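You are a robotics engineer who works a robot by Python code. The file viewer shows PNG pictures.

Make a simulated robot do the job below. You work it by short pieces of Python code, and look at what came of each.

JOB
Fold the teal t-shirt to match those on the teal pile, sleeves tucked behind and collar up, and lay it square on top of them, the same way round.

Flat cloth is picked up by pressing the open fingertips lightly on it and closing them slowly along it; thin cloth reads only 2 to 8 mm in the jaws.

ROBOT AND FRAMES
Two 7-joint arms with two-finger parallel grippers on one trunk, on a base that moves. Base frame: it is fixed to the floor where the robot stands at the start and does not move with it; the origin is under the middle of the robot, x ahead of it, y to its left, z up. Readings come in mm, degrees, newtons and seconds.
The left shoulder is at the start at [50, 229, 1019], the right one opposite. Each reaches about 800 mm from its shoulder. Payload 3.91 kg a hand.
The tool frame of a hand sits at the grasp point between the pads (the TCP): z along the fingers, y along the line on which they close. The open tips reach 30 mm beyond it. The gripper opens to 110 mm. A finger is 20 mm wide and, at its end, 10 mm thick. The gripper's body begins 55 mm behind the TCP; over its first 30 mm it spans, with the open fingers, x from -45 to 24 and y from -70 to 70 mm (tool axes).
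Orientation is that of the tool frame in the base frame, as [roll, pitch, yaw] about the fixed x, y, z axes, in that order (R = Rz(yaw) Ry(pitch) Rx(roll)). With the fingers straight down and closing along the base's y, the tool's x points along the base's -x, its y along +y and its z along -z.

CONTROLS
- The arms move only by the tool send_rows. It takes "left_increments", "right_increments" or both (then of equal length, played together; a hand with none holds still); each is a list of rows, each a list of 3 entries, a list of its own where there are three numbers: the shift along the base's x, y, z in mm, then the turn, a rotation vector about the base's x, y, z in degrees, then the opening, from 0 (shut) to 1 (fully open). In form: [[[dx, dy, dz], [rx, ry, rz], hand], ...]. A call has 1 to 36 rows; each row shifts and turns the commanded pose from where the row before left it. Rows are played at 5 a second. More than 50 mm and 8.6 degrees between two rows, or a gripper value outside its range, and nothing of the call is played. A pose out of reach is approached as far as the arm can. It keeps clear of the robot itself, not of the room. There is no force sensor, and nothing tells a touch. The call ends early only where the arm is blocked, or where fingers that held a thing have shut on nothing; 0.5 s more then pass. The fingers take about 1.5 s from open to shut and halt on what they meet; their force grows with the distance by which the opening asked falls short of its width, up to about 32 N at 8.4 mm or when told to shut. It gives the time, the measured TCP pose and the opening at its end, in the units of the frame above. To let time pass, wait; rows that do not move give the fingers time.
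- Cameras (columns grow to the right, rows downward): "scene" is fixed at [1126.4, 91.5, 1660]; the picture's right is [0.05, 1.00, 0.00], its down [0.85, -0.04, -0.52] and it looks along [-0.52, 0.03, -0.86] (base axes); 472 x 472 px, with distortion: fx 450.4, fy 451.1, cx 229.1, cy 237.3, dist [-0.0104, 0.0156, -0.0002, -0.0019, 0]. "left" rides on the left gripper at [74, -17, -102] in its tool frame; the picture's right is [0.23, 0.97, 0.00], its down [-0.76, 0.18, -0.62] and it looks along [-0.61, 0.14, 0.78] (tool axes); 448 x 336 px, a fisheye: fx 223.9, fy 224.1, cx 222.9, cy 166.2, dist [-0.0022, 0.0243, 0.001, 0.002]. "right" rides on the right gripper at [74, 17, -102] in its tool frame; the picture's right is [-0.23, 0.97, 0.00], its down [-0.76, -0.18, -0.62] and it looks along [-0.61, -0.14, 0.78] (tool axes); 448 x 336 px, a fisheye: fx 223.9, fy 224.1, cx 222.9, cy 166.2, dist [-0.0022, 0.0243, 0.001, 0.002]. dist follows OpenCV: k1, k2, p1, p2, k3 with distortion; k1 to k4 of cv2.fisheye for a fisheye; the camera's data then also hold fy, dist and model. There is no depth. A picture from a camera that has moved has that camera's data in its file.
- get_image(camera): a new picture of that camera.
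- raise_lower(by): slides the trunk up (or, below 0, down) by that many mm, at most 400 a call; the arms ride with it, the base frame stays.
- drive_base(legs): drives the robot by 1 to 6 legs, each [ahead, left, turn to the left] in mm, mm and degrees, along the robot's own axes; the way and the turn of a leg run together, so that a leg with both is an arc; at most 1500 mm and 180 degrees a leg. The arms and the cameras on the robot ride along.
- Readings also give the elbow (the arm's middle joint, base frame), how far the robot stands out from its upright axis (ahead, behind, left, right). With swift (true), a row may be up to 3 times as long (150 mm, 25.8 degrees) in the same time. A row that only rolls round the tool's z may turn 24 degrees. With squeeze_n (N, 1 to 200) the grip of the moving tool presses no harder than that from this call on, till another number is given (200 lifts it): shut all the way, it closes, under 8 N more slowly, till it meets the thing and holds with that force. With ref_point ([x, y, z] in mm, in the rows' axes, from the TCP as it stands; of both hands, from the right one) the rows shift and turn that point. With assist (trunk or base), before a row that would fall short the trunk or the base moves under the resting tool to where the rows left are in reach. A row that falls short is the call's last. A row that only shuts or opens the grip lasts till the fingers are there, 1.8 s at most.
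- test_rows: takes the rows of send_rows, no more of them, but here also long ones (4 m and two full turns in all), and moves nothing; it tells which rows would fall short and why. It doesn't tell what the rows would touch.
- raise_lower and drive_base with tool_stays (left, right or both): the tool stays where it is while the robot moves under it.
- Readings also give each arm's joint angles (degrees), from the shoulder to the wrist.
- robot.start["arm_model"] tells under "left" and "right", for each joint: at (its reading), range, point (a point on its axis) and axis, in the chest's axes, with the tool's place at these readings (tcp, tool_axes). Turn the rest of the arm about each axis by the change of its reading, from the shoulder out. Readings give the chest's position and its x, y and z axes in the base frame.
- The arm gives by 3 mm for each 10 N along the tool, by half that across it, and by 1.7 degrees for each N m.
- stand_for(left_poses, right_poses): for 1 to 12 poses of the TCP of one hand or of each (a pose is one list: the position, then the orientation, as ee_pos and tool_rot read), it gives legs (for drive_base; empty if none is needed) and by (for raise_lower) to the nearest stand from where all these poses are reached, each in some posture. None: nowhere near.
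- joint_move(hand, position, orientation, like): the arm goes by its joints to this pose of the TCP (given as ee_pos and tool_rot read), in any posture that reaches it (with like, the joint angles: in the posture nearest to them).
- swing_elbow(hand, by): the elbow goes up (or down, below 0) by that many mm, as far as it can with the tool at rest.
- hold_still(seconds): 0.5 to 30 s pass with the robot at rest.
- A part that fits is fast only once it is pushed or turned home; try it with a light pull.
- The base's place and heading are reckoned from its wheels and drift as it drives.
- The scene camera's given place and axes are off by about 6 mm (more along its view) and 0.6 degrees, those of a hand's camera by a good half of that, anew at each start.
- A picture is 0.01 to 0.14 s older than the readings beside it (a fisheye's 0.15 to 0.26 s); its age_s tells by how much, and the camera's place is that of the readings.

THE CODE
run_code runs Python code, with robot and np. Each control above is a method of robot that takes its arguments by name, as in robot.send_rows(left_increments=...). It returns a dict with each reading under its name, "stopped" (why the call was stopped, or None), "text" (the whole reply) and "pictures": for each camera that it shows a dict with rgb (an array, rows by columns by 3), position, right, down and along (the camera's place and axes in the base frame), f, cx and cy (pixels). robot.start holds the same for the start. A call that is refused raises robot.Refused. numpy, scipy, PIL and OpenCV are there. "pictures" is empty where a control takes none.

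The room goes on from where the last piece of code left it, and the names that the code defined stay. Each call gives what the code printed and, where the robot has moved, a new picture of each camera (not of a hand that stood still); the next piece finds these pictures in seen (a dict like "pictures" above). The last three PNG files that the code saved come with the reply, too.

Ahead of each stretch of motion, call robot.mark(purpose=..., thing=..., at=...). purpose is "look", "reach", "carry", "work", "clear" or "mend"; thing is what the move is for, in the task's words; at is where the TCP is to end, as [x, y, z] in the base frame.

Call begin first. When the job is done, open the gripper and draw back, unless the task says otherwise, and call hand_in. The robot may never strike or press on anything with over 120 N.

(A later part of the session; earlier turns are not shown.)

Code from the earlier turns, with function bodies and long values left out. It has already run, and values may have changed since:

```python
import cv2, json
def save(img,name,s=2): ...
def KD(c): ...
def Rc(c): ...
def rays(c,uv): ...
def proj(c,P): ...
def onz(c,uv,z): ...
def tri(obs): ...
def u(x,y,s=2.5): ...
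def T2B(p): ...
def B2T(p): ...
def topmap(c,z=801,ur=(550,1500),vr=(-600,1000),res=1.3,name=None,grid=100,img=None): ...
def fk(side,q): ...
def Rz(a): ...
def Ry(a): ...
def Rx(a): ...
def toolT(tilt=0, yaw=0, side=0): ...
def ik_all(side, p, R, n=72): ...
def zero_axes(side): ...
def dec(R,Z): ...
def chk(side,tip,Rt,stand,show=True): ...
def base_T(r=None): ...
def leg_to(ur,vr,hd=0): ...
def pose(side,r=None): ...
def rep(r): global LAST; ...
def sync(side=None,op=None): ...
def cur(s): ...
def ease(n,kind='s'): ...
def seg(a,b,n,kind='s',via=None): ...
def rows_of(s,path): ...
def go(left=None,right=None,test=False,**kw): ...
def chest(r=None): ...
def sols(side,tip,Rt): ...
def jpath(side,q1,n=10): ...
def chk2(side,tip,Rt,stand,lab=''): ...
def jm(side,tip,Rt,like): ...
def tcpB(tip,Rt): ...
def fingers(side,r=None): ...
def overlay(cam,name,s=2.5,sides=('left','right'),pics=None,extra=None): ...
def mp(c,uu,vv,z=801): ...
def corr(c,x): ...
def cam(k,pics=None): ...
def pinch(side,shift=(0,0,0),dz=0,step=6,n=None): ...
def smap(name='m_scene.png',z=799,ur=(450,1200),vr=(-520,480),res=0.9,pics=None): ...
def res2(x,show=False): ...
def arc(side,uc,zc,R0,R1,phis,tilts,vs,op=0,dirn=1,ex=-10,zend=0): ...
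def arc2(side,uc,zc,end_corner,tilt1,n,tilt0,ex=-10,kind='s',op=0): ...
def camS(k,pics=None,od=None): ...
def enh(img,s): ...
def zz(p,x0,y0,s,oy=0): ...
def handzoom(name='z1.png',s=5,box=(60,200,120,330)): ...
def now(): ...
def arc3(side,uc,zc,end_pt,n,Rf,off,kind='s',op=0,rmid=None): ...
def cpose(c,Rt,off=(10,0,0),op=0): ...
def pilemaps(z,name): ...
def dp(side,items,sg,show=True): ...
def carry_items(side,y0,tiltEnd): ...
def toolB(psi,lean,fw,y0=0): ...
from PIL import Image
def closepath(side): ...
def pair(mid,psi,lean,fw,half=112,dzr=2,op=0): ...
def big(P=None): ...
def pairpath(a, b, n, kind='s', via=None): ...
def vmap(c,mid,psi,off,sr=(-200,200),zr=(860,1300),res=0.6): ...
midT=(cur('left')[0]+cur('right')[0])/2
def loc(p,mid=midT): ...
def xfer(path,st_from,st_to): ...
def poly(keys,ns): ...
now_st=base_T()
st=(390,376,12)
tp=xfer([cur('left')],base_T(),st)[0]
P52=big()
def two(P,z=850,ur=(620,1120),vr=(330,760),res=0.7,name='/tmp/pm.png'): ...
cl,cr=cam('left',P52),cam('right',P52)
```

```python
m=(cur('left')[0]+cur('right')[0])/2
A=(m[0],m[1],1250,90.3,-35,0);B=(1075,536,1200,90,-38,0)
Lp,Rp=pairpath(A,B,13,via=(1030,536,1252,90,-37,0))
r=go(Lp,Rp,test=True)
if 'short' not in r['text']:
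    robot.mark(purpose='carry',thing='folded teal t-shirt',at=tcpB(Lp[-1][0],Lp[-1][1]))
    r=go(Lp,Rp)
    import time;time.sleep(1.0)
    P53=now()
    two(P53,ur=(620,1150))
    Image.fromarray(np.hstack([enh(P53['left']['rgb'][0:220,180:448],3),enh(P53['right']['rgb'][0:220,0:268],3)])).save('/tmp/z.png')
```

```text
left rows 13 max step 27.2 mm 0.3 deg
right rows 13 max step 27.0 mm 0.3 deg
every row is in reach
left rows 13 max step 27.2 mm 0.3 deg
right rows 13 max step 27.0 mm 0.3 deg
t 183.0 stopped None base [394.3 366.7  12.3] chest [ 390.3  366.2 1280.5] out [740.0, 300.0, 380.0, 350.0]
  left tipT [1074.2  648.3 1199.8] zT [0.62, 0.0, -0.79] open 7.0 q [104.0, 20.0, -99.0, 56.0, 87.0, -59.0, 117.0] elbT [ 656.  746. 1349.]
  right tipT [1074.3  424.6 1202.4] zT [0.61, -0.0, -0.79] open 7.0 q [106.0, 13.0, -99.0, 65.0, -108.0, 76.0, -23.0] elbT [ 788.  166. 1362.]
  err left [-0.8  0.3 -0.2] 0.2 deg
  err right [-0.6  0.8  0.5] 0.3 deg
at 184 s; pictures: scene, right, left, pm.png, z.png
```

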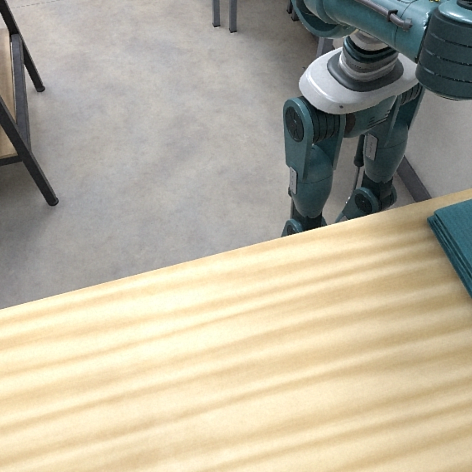

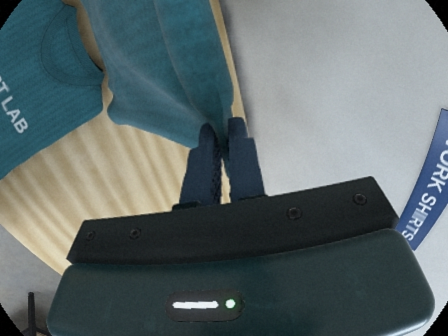

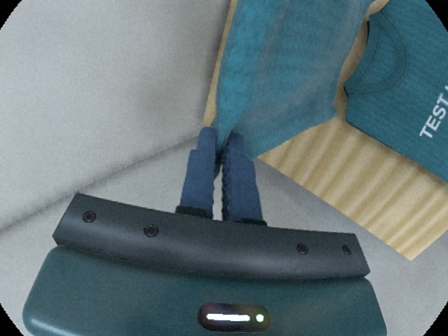

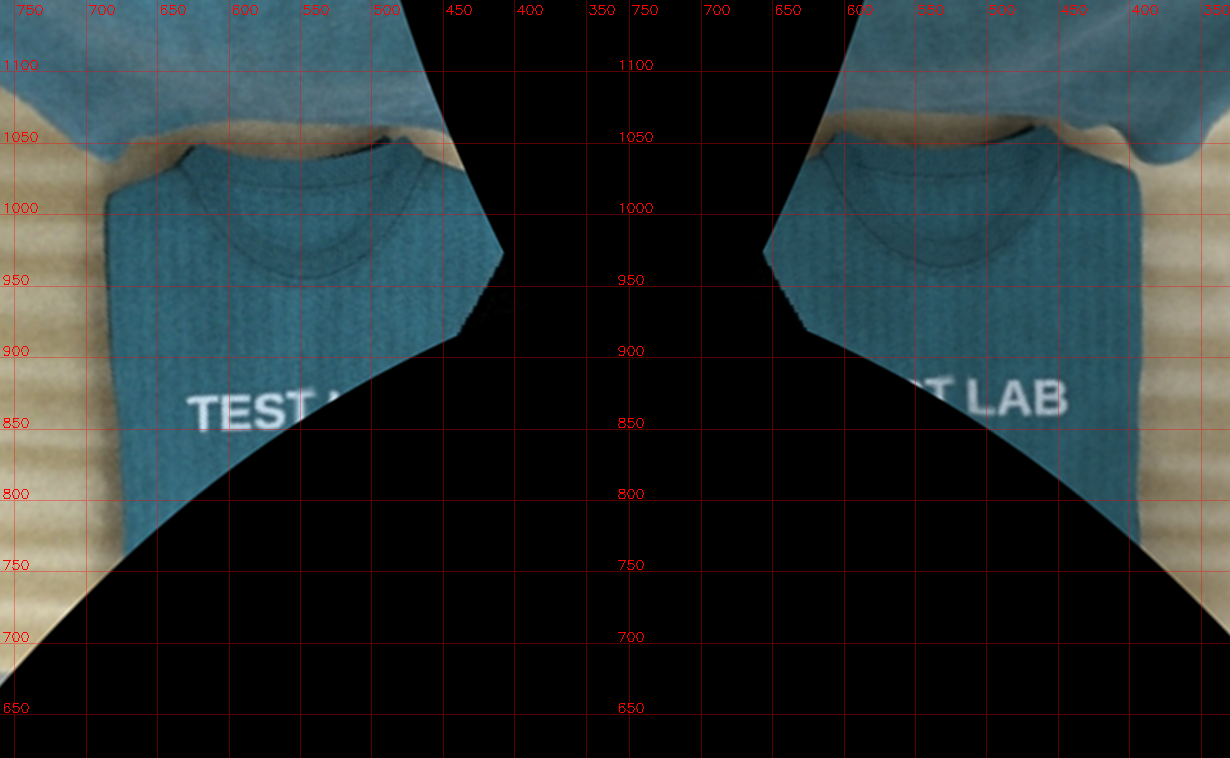

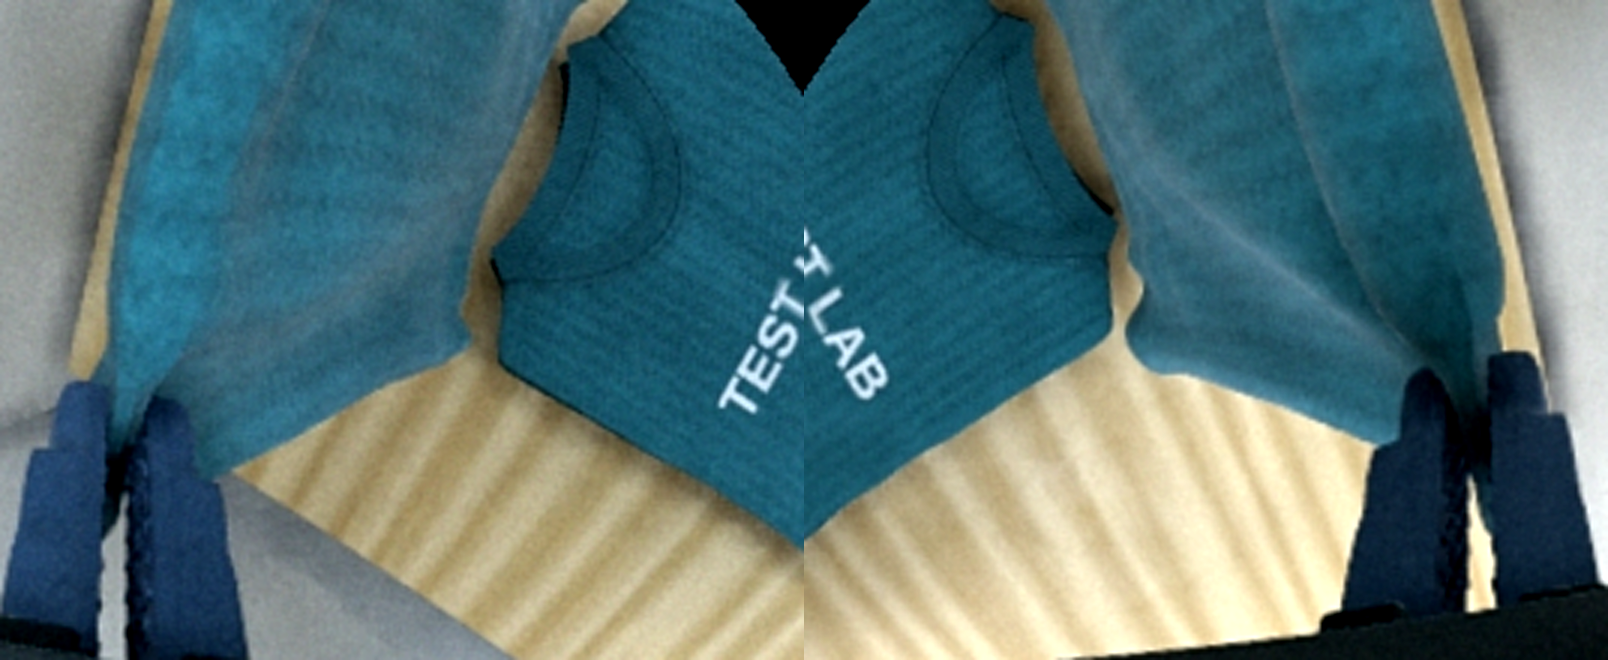

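```python
A=B;B=(1035,541,1142,90.5,-38,0)
Lp,Rp=pairpath(A,B,7,via=(1074,542,1152,90.5,-38,0))
r=go(Lp,Rp,test=True)
if 'short' not in r['text']:
    robot.mark(purpose='carry',thing='folded teal t-shirt onto the teal pile',at=tcpB(*pair((722,535,870),90,-38,0)[0][:2]))
    r=go(Lp,Rp)
    P54=now()
    two(P54,ur=(720,1150))
    Image.fromarray(np.hstack([enh(P54['left']['rgb'][0:220,180:448],3),enh(P54['right']['rgb'][0:220,0:268],3)])).save('/tmp/z.png')
```

```text
left rows 7 max step 13.2 mm 0.1 deg
right rows 7 max step 13.1 mm 0.1 deg
every row is in reach
left rows 7 max step 13.2 mm 0.1 deg
right rows 7 max step 13.1 mm 0.1 deg
t 185.8 stopped None base [394.3 366.7  12.3] chest [ 390.6  366.5 1281.3] out [700.0, 300.0, 430.0, 360.0]
  left tipT [1034.   653.9 1142. ] zT [0.62, 0.01, -0.79] open 7.0 q [102.0, 29.0, -104.0, 74.0, 79.0, -54.0, 130.0] elbT [ 631.  789. 1336.]
  right tipT [1035.5  430.  1144. ] zT [0.62, 0.0, -0.79] open 7.0 q [103.0, 16.0, -102.0, 79.0, -114.0, 75.0, -10.0] elbT [ 792.  149. 1344.]
  err left [-0.   0.8 -0. ] 0.2 deg
  err right [-0.6  1.2 -0. ] 0.3 deg
at 187 s; pictures: scene, right, left, pm.png, z.png
```

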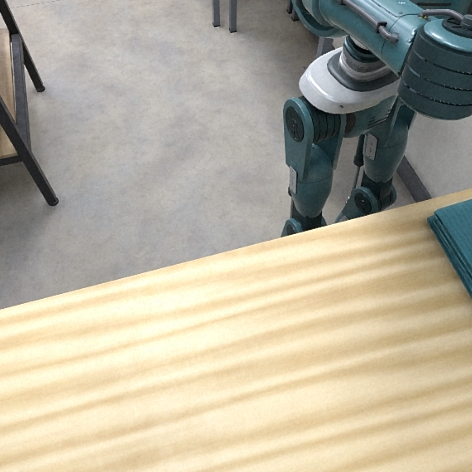

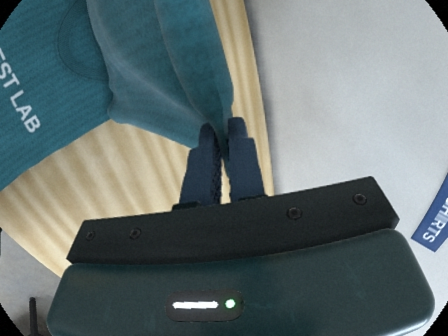

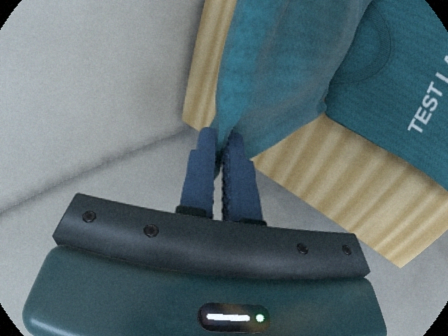

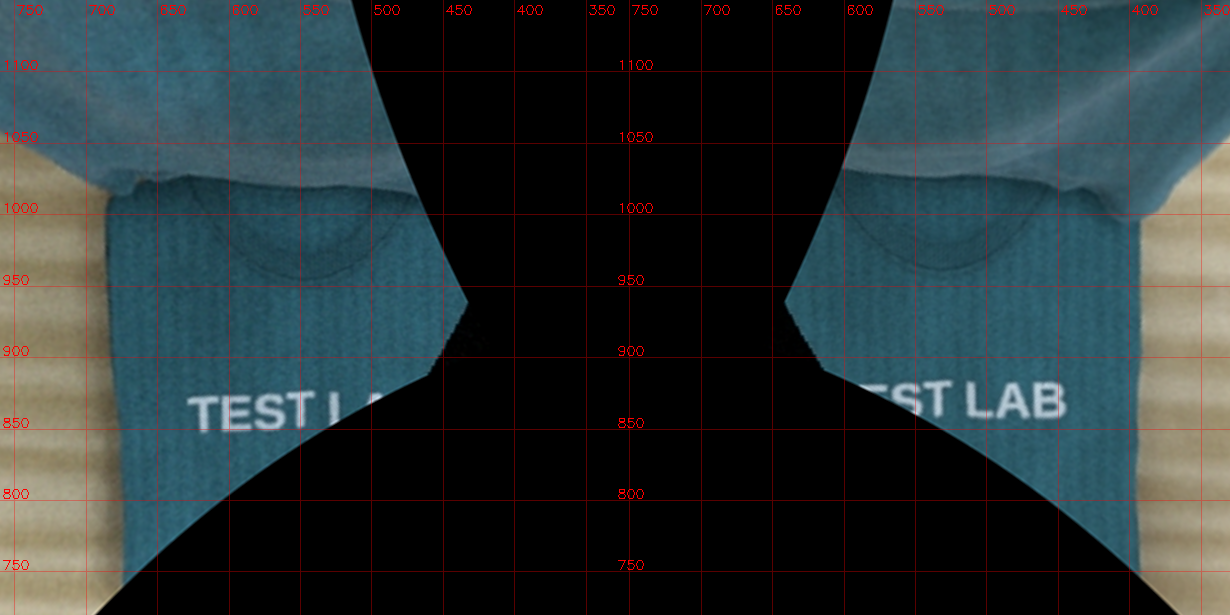

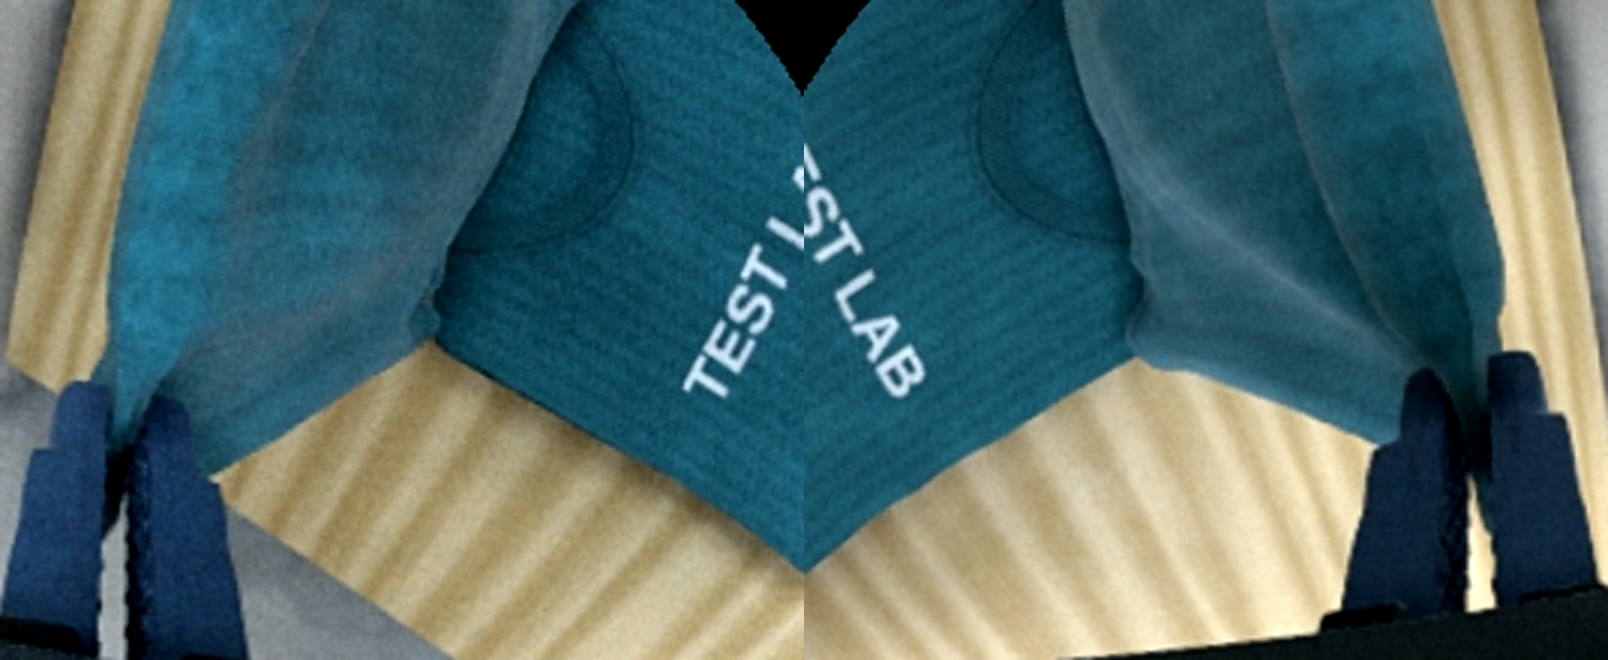

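```python
A=B;B=(935,540,1072,90.7,-38,0)
Lp,Rp=pairpath(A,B,8,via=(988,541,1120,90.6,-38,0))
r=go(Lp,Rp,test=True)
if 'short' not in r['text']:
    r=go(Lp,Rp)
    P55=now()
    two(P55,ur=(650,1150))
    Image.fromarray(np.hstack([enh(P55['left']['rgb'][0:220,130:398],3),enh(P55['right']['rgb'][0:220,50:318],3)])).save('/tmp/z.png')
```

```text
left rows 8 max step 19.9 mm 0.0 deg
right rows 8 max step 19.8 mm 0.0 deg
every row is in reach
left rows 8 max step 19.9 mm 0.0 deg
right rows 8 max step 19.8 mm 0.0 deg
t 188.8 stopped None base [394.3 366.7  12.3] chest [ 390.5  366.4 1280.8] out [600.0, 300.0, 490.0, 370.0]
  left tipT [ 933.5  652.3 1071.7] zT [0.61, 0.01, -0.79] open 6.8 q [100.0, 43.0, -110.0, 103.0, 61.0, -53.0, 151.0] elbT [ 580.  845. 1317.]
  right tipT [ 936.1  428.5 1074. ] zT [0.62, 0.0, -0.79] open 7.0 q [100.0, 19.0, -107.0, 102.0, -122.0, 79.0, 12.0] elbT [ 796.  137. 1326.]
  err left [-0.1  0.3 -0.2] 0.1 deg
  err right [-0.3  0.6 -0. ] 0.3 deg
at 190 s; pictures: scene, right, left, pm.png, z.png
```

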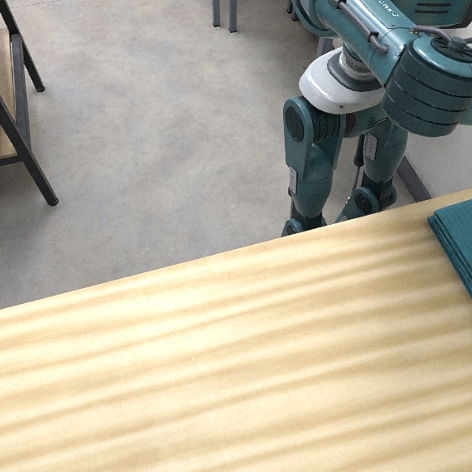

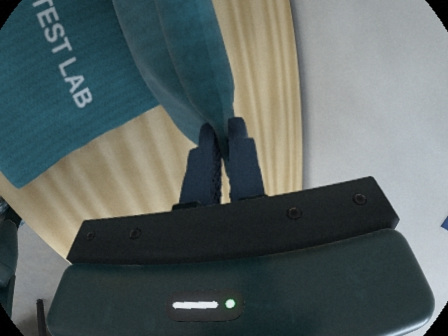

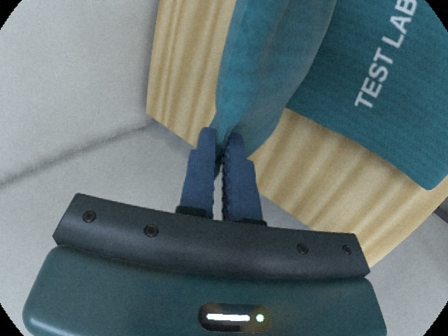

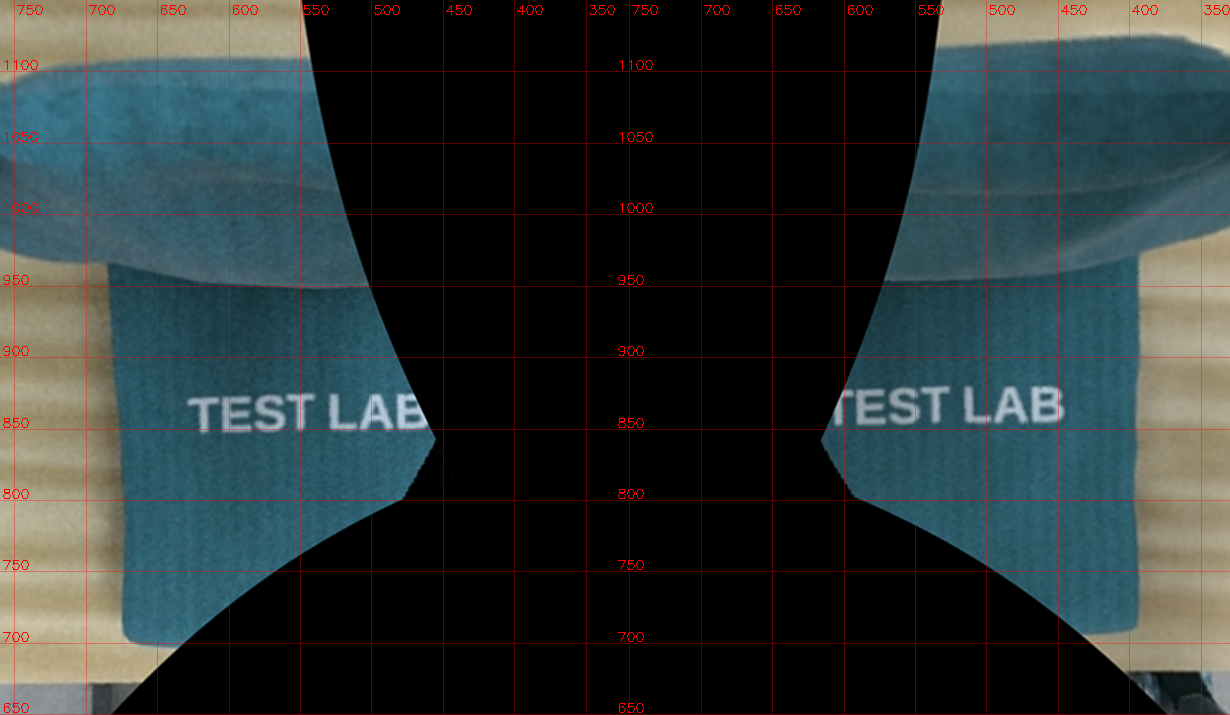

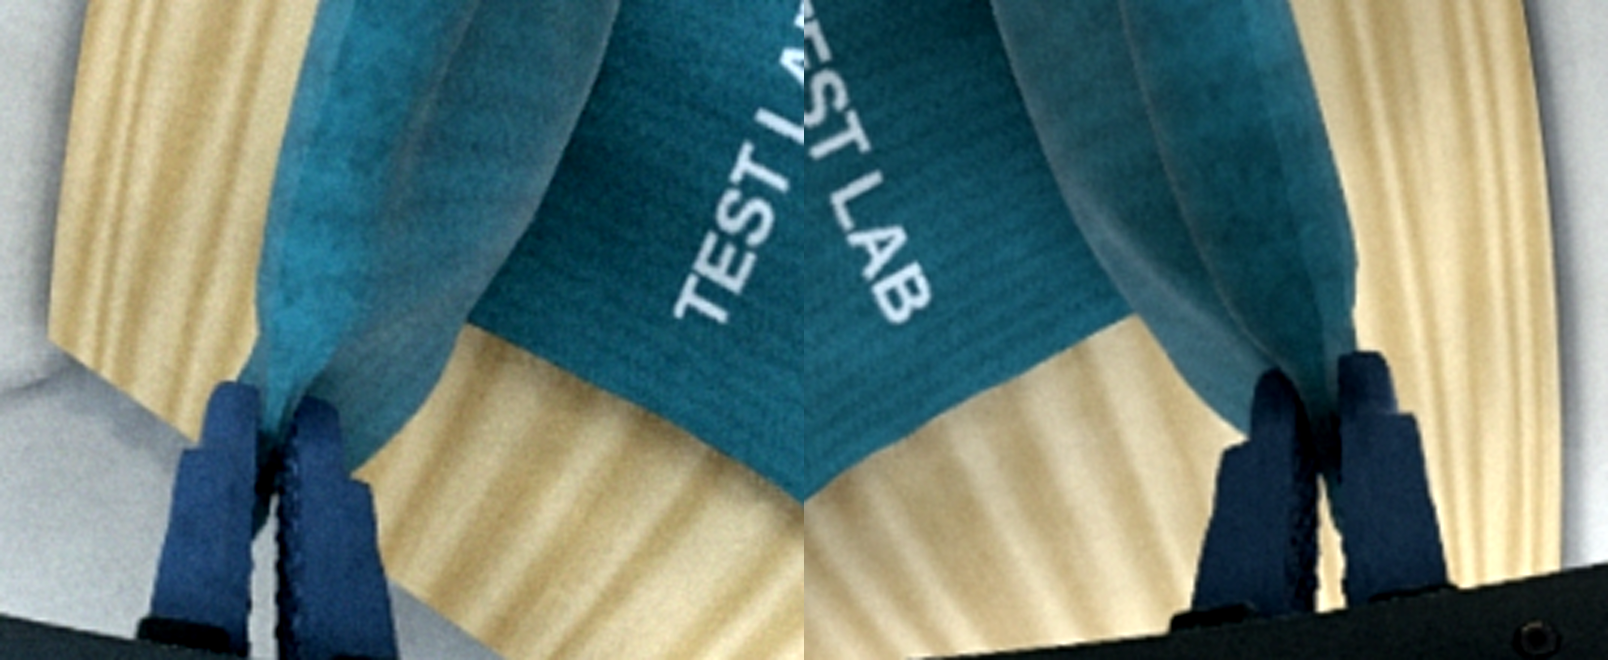

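```python
A=B;B=(775,536,925,90.7,-38,0)
Lp,Rp=pairpath(A,B,11,via=(850,538,1000,90.7,-38,0))
Lq,Rq=pairpath(B,(722,534,872,90.7,-38,0),4);Ls,Rs=pairpath((722,534,872,90.7,-38,0),(680,534,895,90.7,-38,0),3)
r=go(Lp+Lq+Ls,Rp+Rq+Rs,test=True)
if 'short' not in r['text']:
    r=go(Lp,Rp)
    P56=now()
    two(P56,ur=(650,1150))
    Image.fromarray(np.hstack([enh(P56['left']['rgb'][0:220,130:398],3),enh(P56['right']['rgb'][0:220,50:318],3)])).save('/tmp/z.png')
```

```text
left rows 18 max step 25.3 mm 0.0 deg
right rows 18 max step 25.3 mm 0.0 deg
every row is in reach
left rows 11 max step 25.3 mm 0.0 deg
right rows 11 max step 25.3 mm 0.0 deg
t 192.3 stopped None base [394.3 366.7  12.3] chest [ 390.5  366.2 1280.4] out [450.0, 300.0, 540.0, 320.0]
  left tipT [773.5 648.4 925. ] zT [0.62, 0.01, -0.79] open 6.8 q [55.0, 60.0, -92.0, 126.0, 19.0, -60.0, 164.0] elbT [ 474.  883. 1182.]
  right tipT [776.1 424.  928.1] zT [0.62, 0.01, -0.79] open 7.0 q [83.0, 7.0, -121.0, 116.0, -142.0, 91.0, 43.0] elbT [ 792.  197. 1232.]
  err left [-0.2  0.2 -0. ] 0.3 deg
  err right [-0.3 -0.1  1.1] 0.3 deg
at 192 s; pictures: scene, right, left, pm.png, z.png
```

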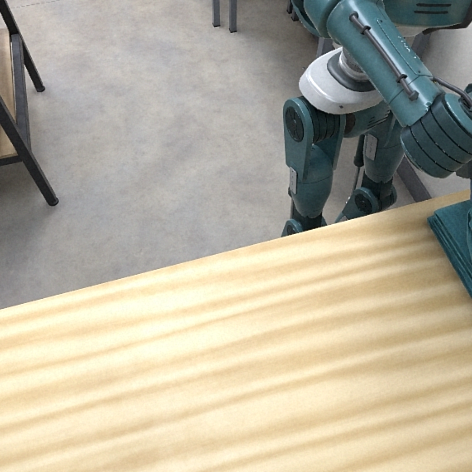

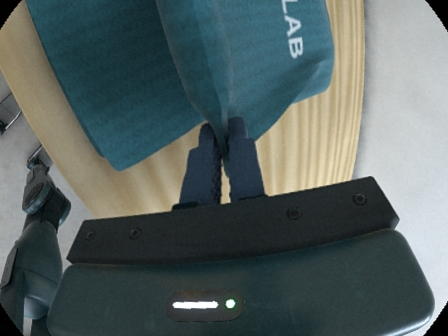

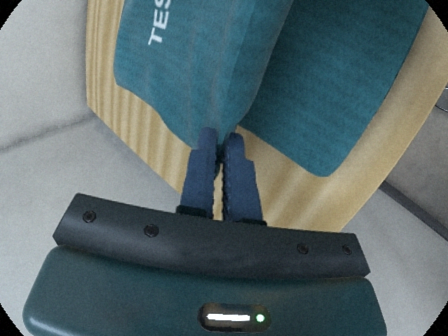

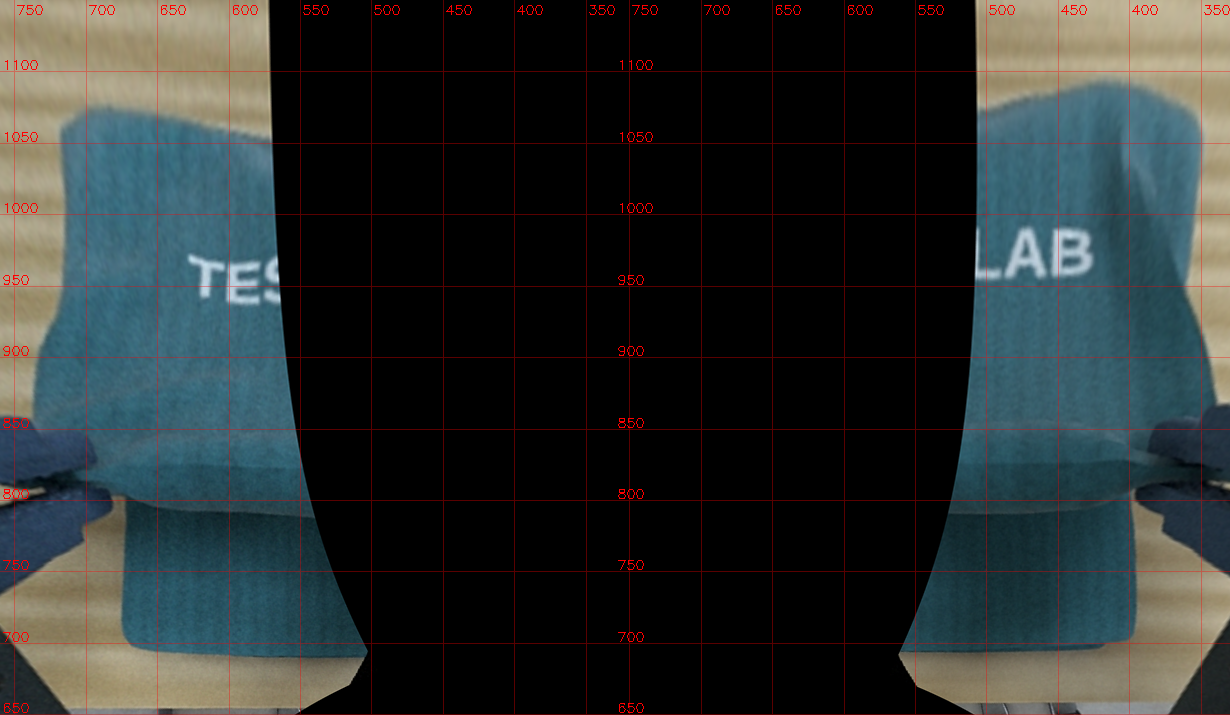

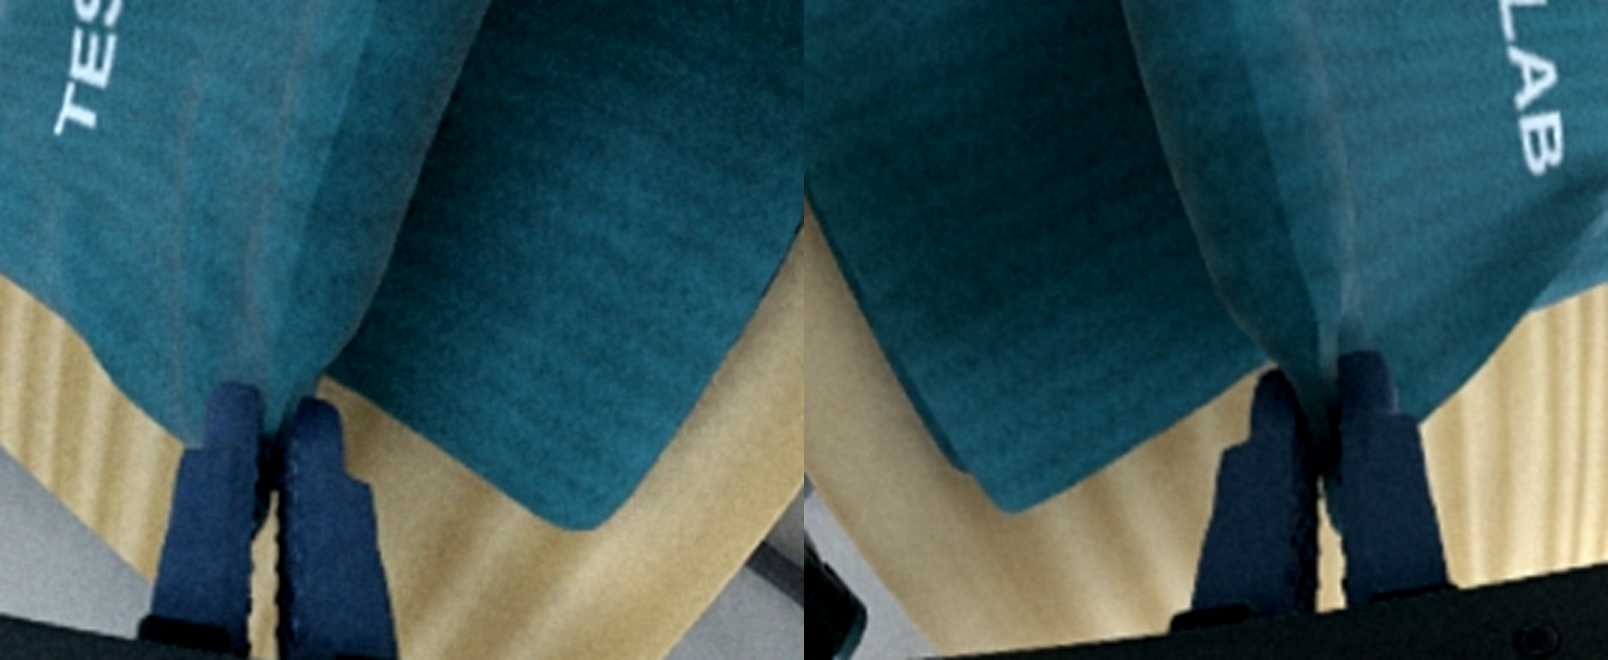

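```python
A=B;B=(723,536,876,90.5,-40,0)
Lp,Rp=pairpath(A,B,8,via=(735,536,902,90.6,-39,0))
Ls,Rs=pairpath(B,(675,534,895,90.5,-40,0),3)
r=go(Lp+Ls,Rp+Rs,test=True)
if 'short' not in r['text']:
    r=go(Lp,Rp)
    P57=now()
    two(P57,z=875,ur=(620,1120))
    Image.fromarray(np.hstack([enh(P57['left']['rgb'][0:220,60:360],3),enh(P57['right']['rgb'][0:220,88:388],3)])).save('/tmp/z.png')
    Image.fromarray(enh(P57['scene']['rgb'][150:330,372:472],6)).save('/tmp/z2.png')
```

```text
left rows 11 max step 21.5 mm 0.3 deg
right rows 11 max step 21.5 mm 0.3 deg
every row is in reach
left rows 8 max step 11.9 mm 0.3 deg
right rows 8 max step 12.0 mm 0.3 deg
t 194.6 stopped None base [394.3 366.7  12.3] chest [ 390.5  366.2 1280.9] out [410.0, 300.0, 560.0, 300.0]
  left tipT [721.6 648.1 876.5] zT [0.64, 0.0, -0.77] open 7.0 q [30.0, 63.0, -79.0, 127.0, 2.0, -57.0, 165.0] elbT [ 416.  879. 1145.]
  right tipT [723.6 424.3 878.6] zT [0.65, 0.01, -0.76] open 7.0 q [74.0, -0.0, -127.0, 113.0, -148.0, 97.0, 52.0] elbT [ 771.  234. 1181.]
  err left [-0.3  0.2  0.6] 0.4 deg
  err right [-0.4  0.3  0.5] 0.2 deg
at 195 s; pictures: scene, right, left, pm.png, z.png, z2.png
```

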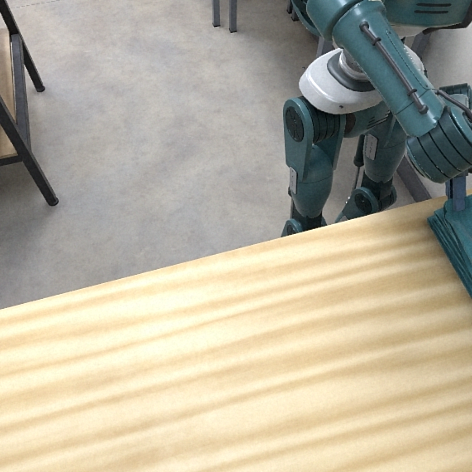

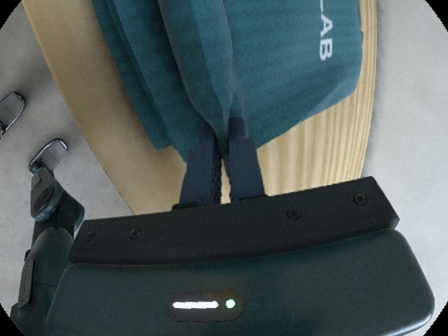

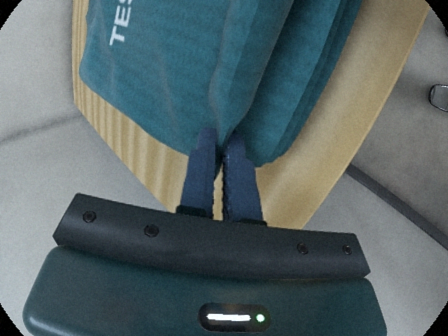

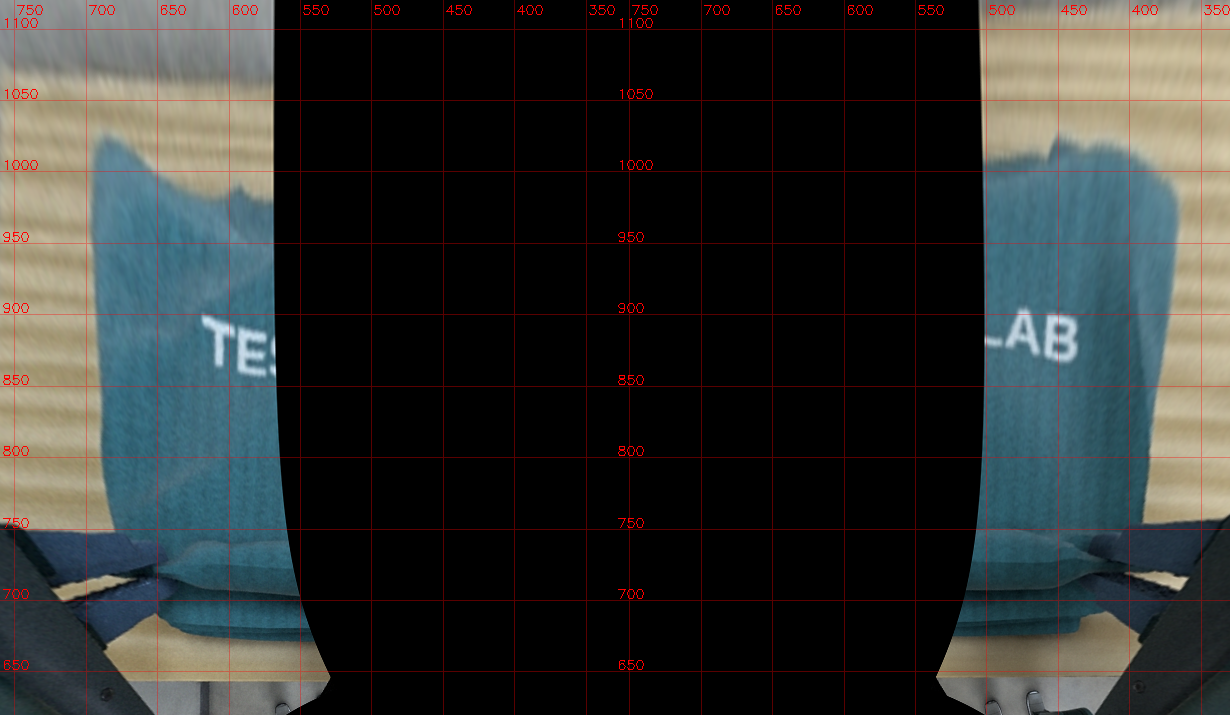

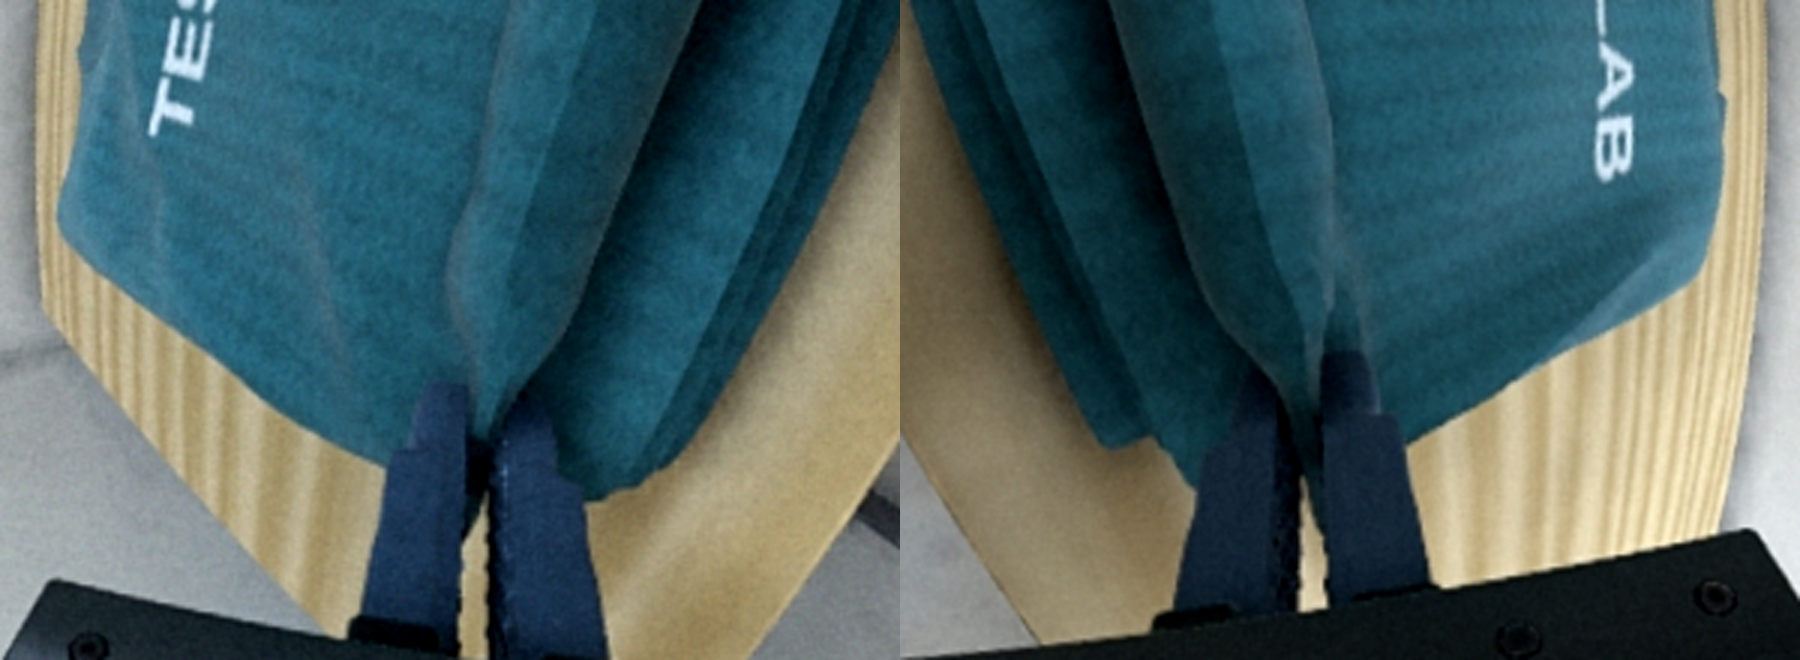

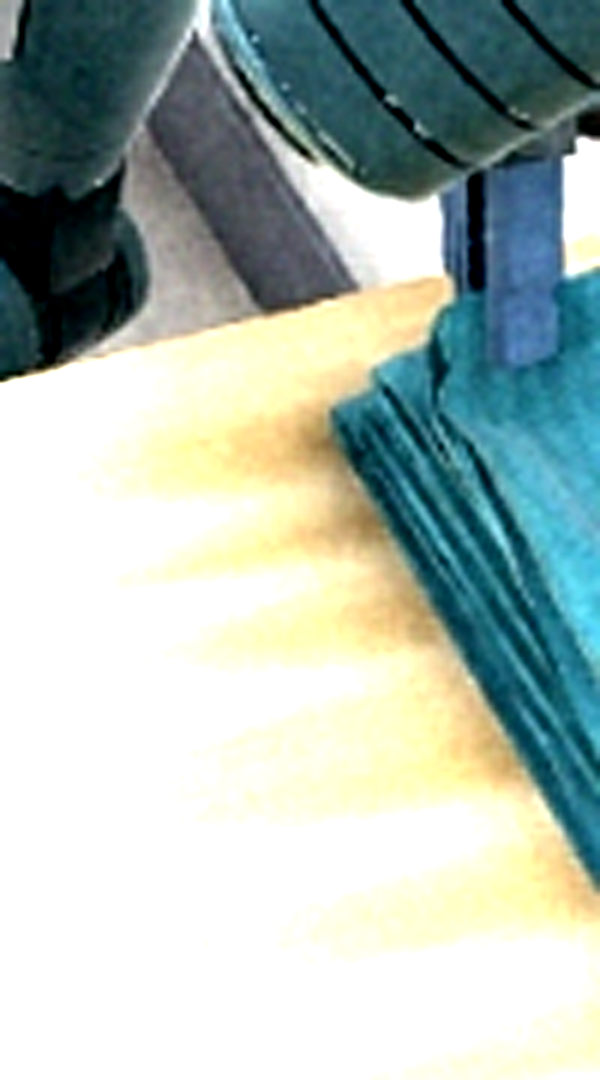

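```python
def keypath(keys):
    L=[];R=[]
    for k in keys:
        l,r=pair(k[:3],k[3],k[4],k[5],op=k[6],dzr=2);L.append(l);R.append(r)
    return L,R
Kset=[(720,536,873,90.5,-40,0,0),(718.5,536,871,90.5,-40,0,0)]
Krel=[(718,536,872,90.5,-40,0,16),(717,536,874,90.5,-40,0,28),(715,536,875,90.5,-40,0,30),(708,536,877,90.5,-40,0,32),(695,536,880,90.5,-40,0,34),(680,536,887,90.5,-39,0,36),(668,536,902,90.5,-37,0,40)]
La,Ra=keypath(Kset);Lb,Rb=keypath(Krel)
Lc,Rc_=pairpath(Krel[-1][:6],(745,536,1075,88,-26,0),8,'out',via=(668,536,975,90,-30,0))
Lc=[(p,R,min(60,44+4*i)) for i,(p,R,o) in enumerate(Lc)];Rc_=[(p,R,min(60,44+4*i)) for i,(p,R,o) in enumerate(Rc_)]
r=go(La+Lb+Lc,Ra+Rb+Rc_,test=True)
```

```text
left rows 17 max step 33.3 mm 2.6 deg
right rows 17 max step 32.7 mm 2.6 deg
left hand would fall short: row 11, 12 (row 11: joint 4 at its end (1 is at the shoulder); short by 12.0 mm and 1.0 degrees; another posture of the arm reaches the last pose; with assist the robot looks for a place from which the rows are in reach)
at 195 s; pictures: scene
```

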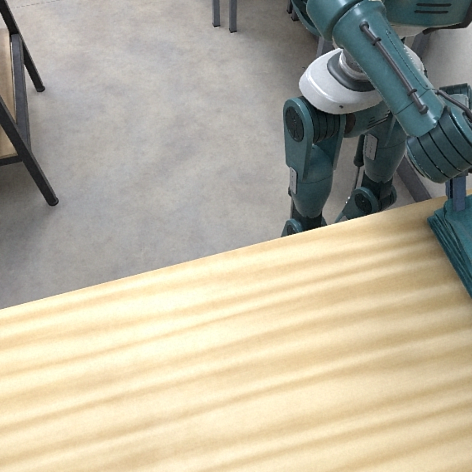

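```python
Krel=[(718,536,872,90.5,-40,0,16),(717,536,874,90.5,-40,0,28),(715,536,875,90.5,-40,0,30),(708,536,877,90.5,-40,0,32),(695,536,880,90.5,-39,0,34),(680,536,887,90.5,-36,0,36),(672,536,903,90,-31,0,40)]
Lb,Rb=keypath(Krel)
Lc,Rc_=pairpath(Krel[-1][:6],(770,536,1075,88,-20,0),8,'out',via=(685,536,975,89,-18,0))
Lc=[(p,R,min(60,44+4*i)) for i,(p,R,o) in enumerate(Lc)];Rc_=[(p,R,min(60,44+4*i)) for i,(p,R,o) in enumerate(Rc_)]
r=go(La+Lb+Lc,Ra+Rb+Rc_,test=True)
if 'short' not in r['text']:
    robot.mark(purpose='carry',thing='folded teal t-shirt onto the teal pile',at=tcpB(La[-1][0],La[-1][1]))
    go(La,Ra)
    robot.mark(purpose='clear',thing='folded teal t-shirt',at=tcpB(Lc[-1][0],Lc[-1][1]))
    go(Lb,Rb)
    P58=now()
    two(P58,z=865,ur=(620,1120))
    Image.fromarray(np.hstack([enh(P58['left']['rgb'][0:220,60:360],3),enh(P58['right']['rgb'][0:220,88:388],3)])).save('/tmp/z.png')
    Image.fromarray(cv2.resize(P58['scene']['rgb'][150:330,372:472],None,fx=6,fy=6,interpolation=cv2.INTER_CUBIC)).save('/tmp/z2.png')
```

```text
left rows 17 max step 34.8 mm 5.0 deg
right rows 17 max step 34.1 mm 5.0 deg
every row is in reach
left rows 2 max step 4.2 mm 0.0 deg
right rows 2 max step 4.2 mm 0.0 deg
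t 195.6 stopped None base [394.3 366.7  12.3] chest [ 390.5  366.3 1281.3] out [410.0, 300.0, 560.0, 300.0]
  left tipT [717.3 648.7 871.2] zT [0.64, 0.0, -0.77] open 7.0 q [26.0, 62.0, -75.0, 127.0, 1.0, -56.0, 164.0] elbT [ 406.  876. 1138.]
  right tipT [719.5 424.4 874.1] zT [0.65, 0.01, -0.76] open 7.3 q [73.0, -1.0, -128.0, 113.0, -149.0, 97.0, 53.0] elbT [ 769.  236. 1177.]
  err left [-0.1  0.7  0.3] 0.3 deg
  err right [-0.1  0.4  0.9] 0.4 deg
left rows 7 max step 18.1 mm 5.0 deg
right rows 7 max step 18.7 mm 5.0 deg
t 197.8 stopped None base [394.3 366.7  12.3] chest [ 390.3  366.5 1280.9] out [420.0, 300.0, 570.0, 300.0]
  left tipT [671.7 648.3 903. ] zT [0.51, -0.0, -0.86] open 40.5 q [21.0, 68.0, -67.0, 138.0, 15.0, -65.0, 156.0] elbT [ 386.  886. 1158.]
  right tipT [671.6 424.9 906. ] zT [0.52, 0.0, -0.86] open 39.6 q [74.0, -0.0, -120.0, 121.0, -139.0, 98.0, 53.0] elbT [ 773.  235. 1188.]
  err left [-0.2  0.3 -0. ] 0.1 deg
  err right [-0.4  0.8  1. ] 0.1 deg
at 198 s; pictures: scene, right, left, pm.png, z.png, z2.png
```

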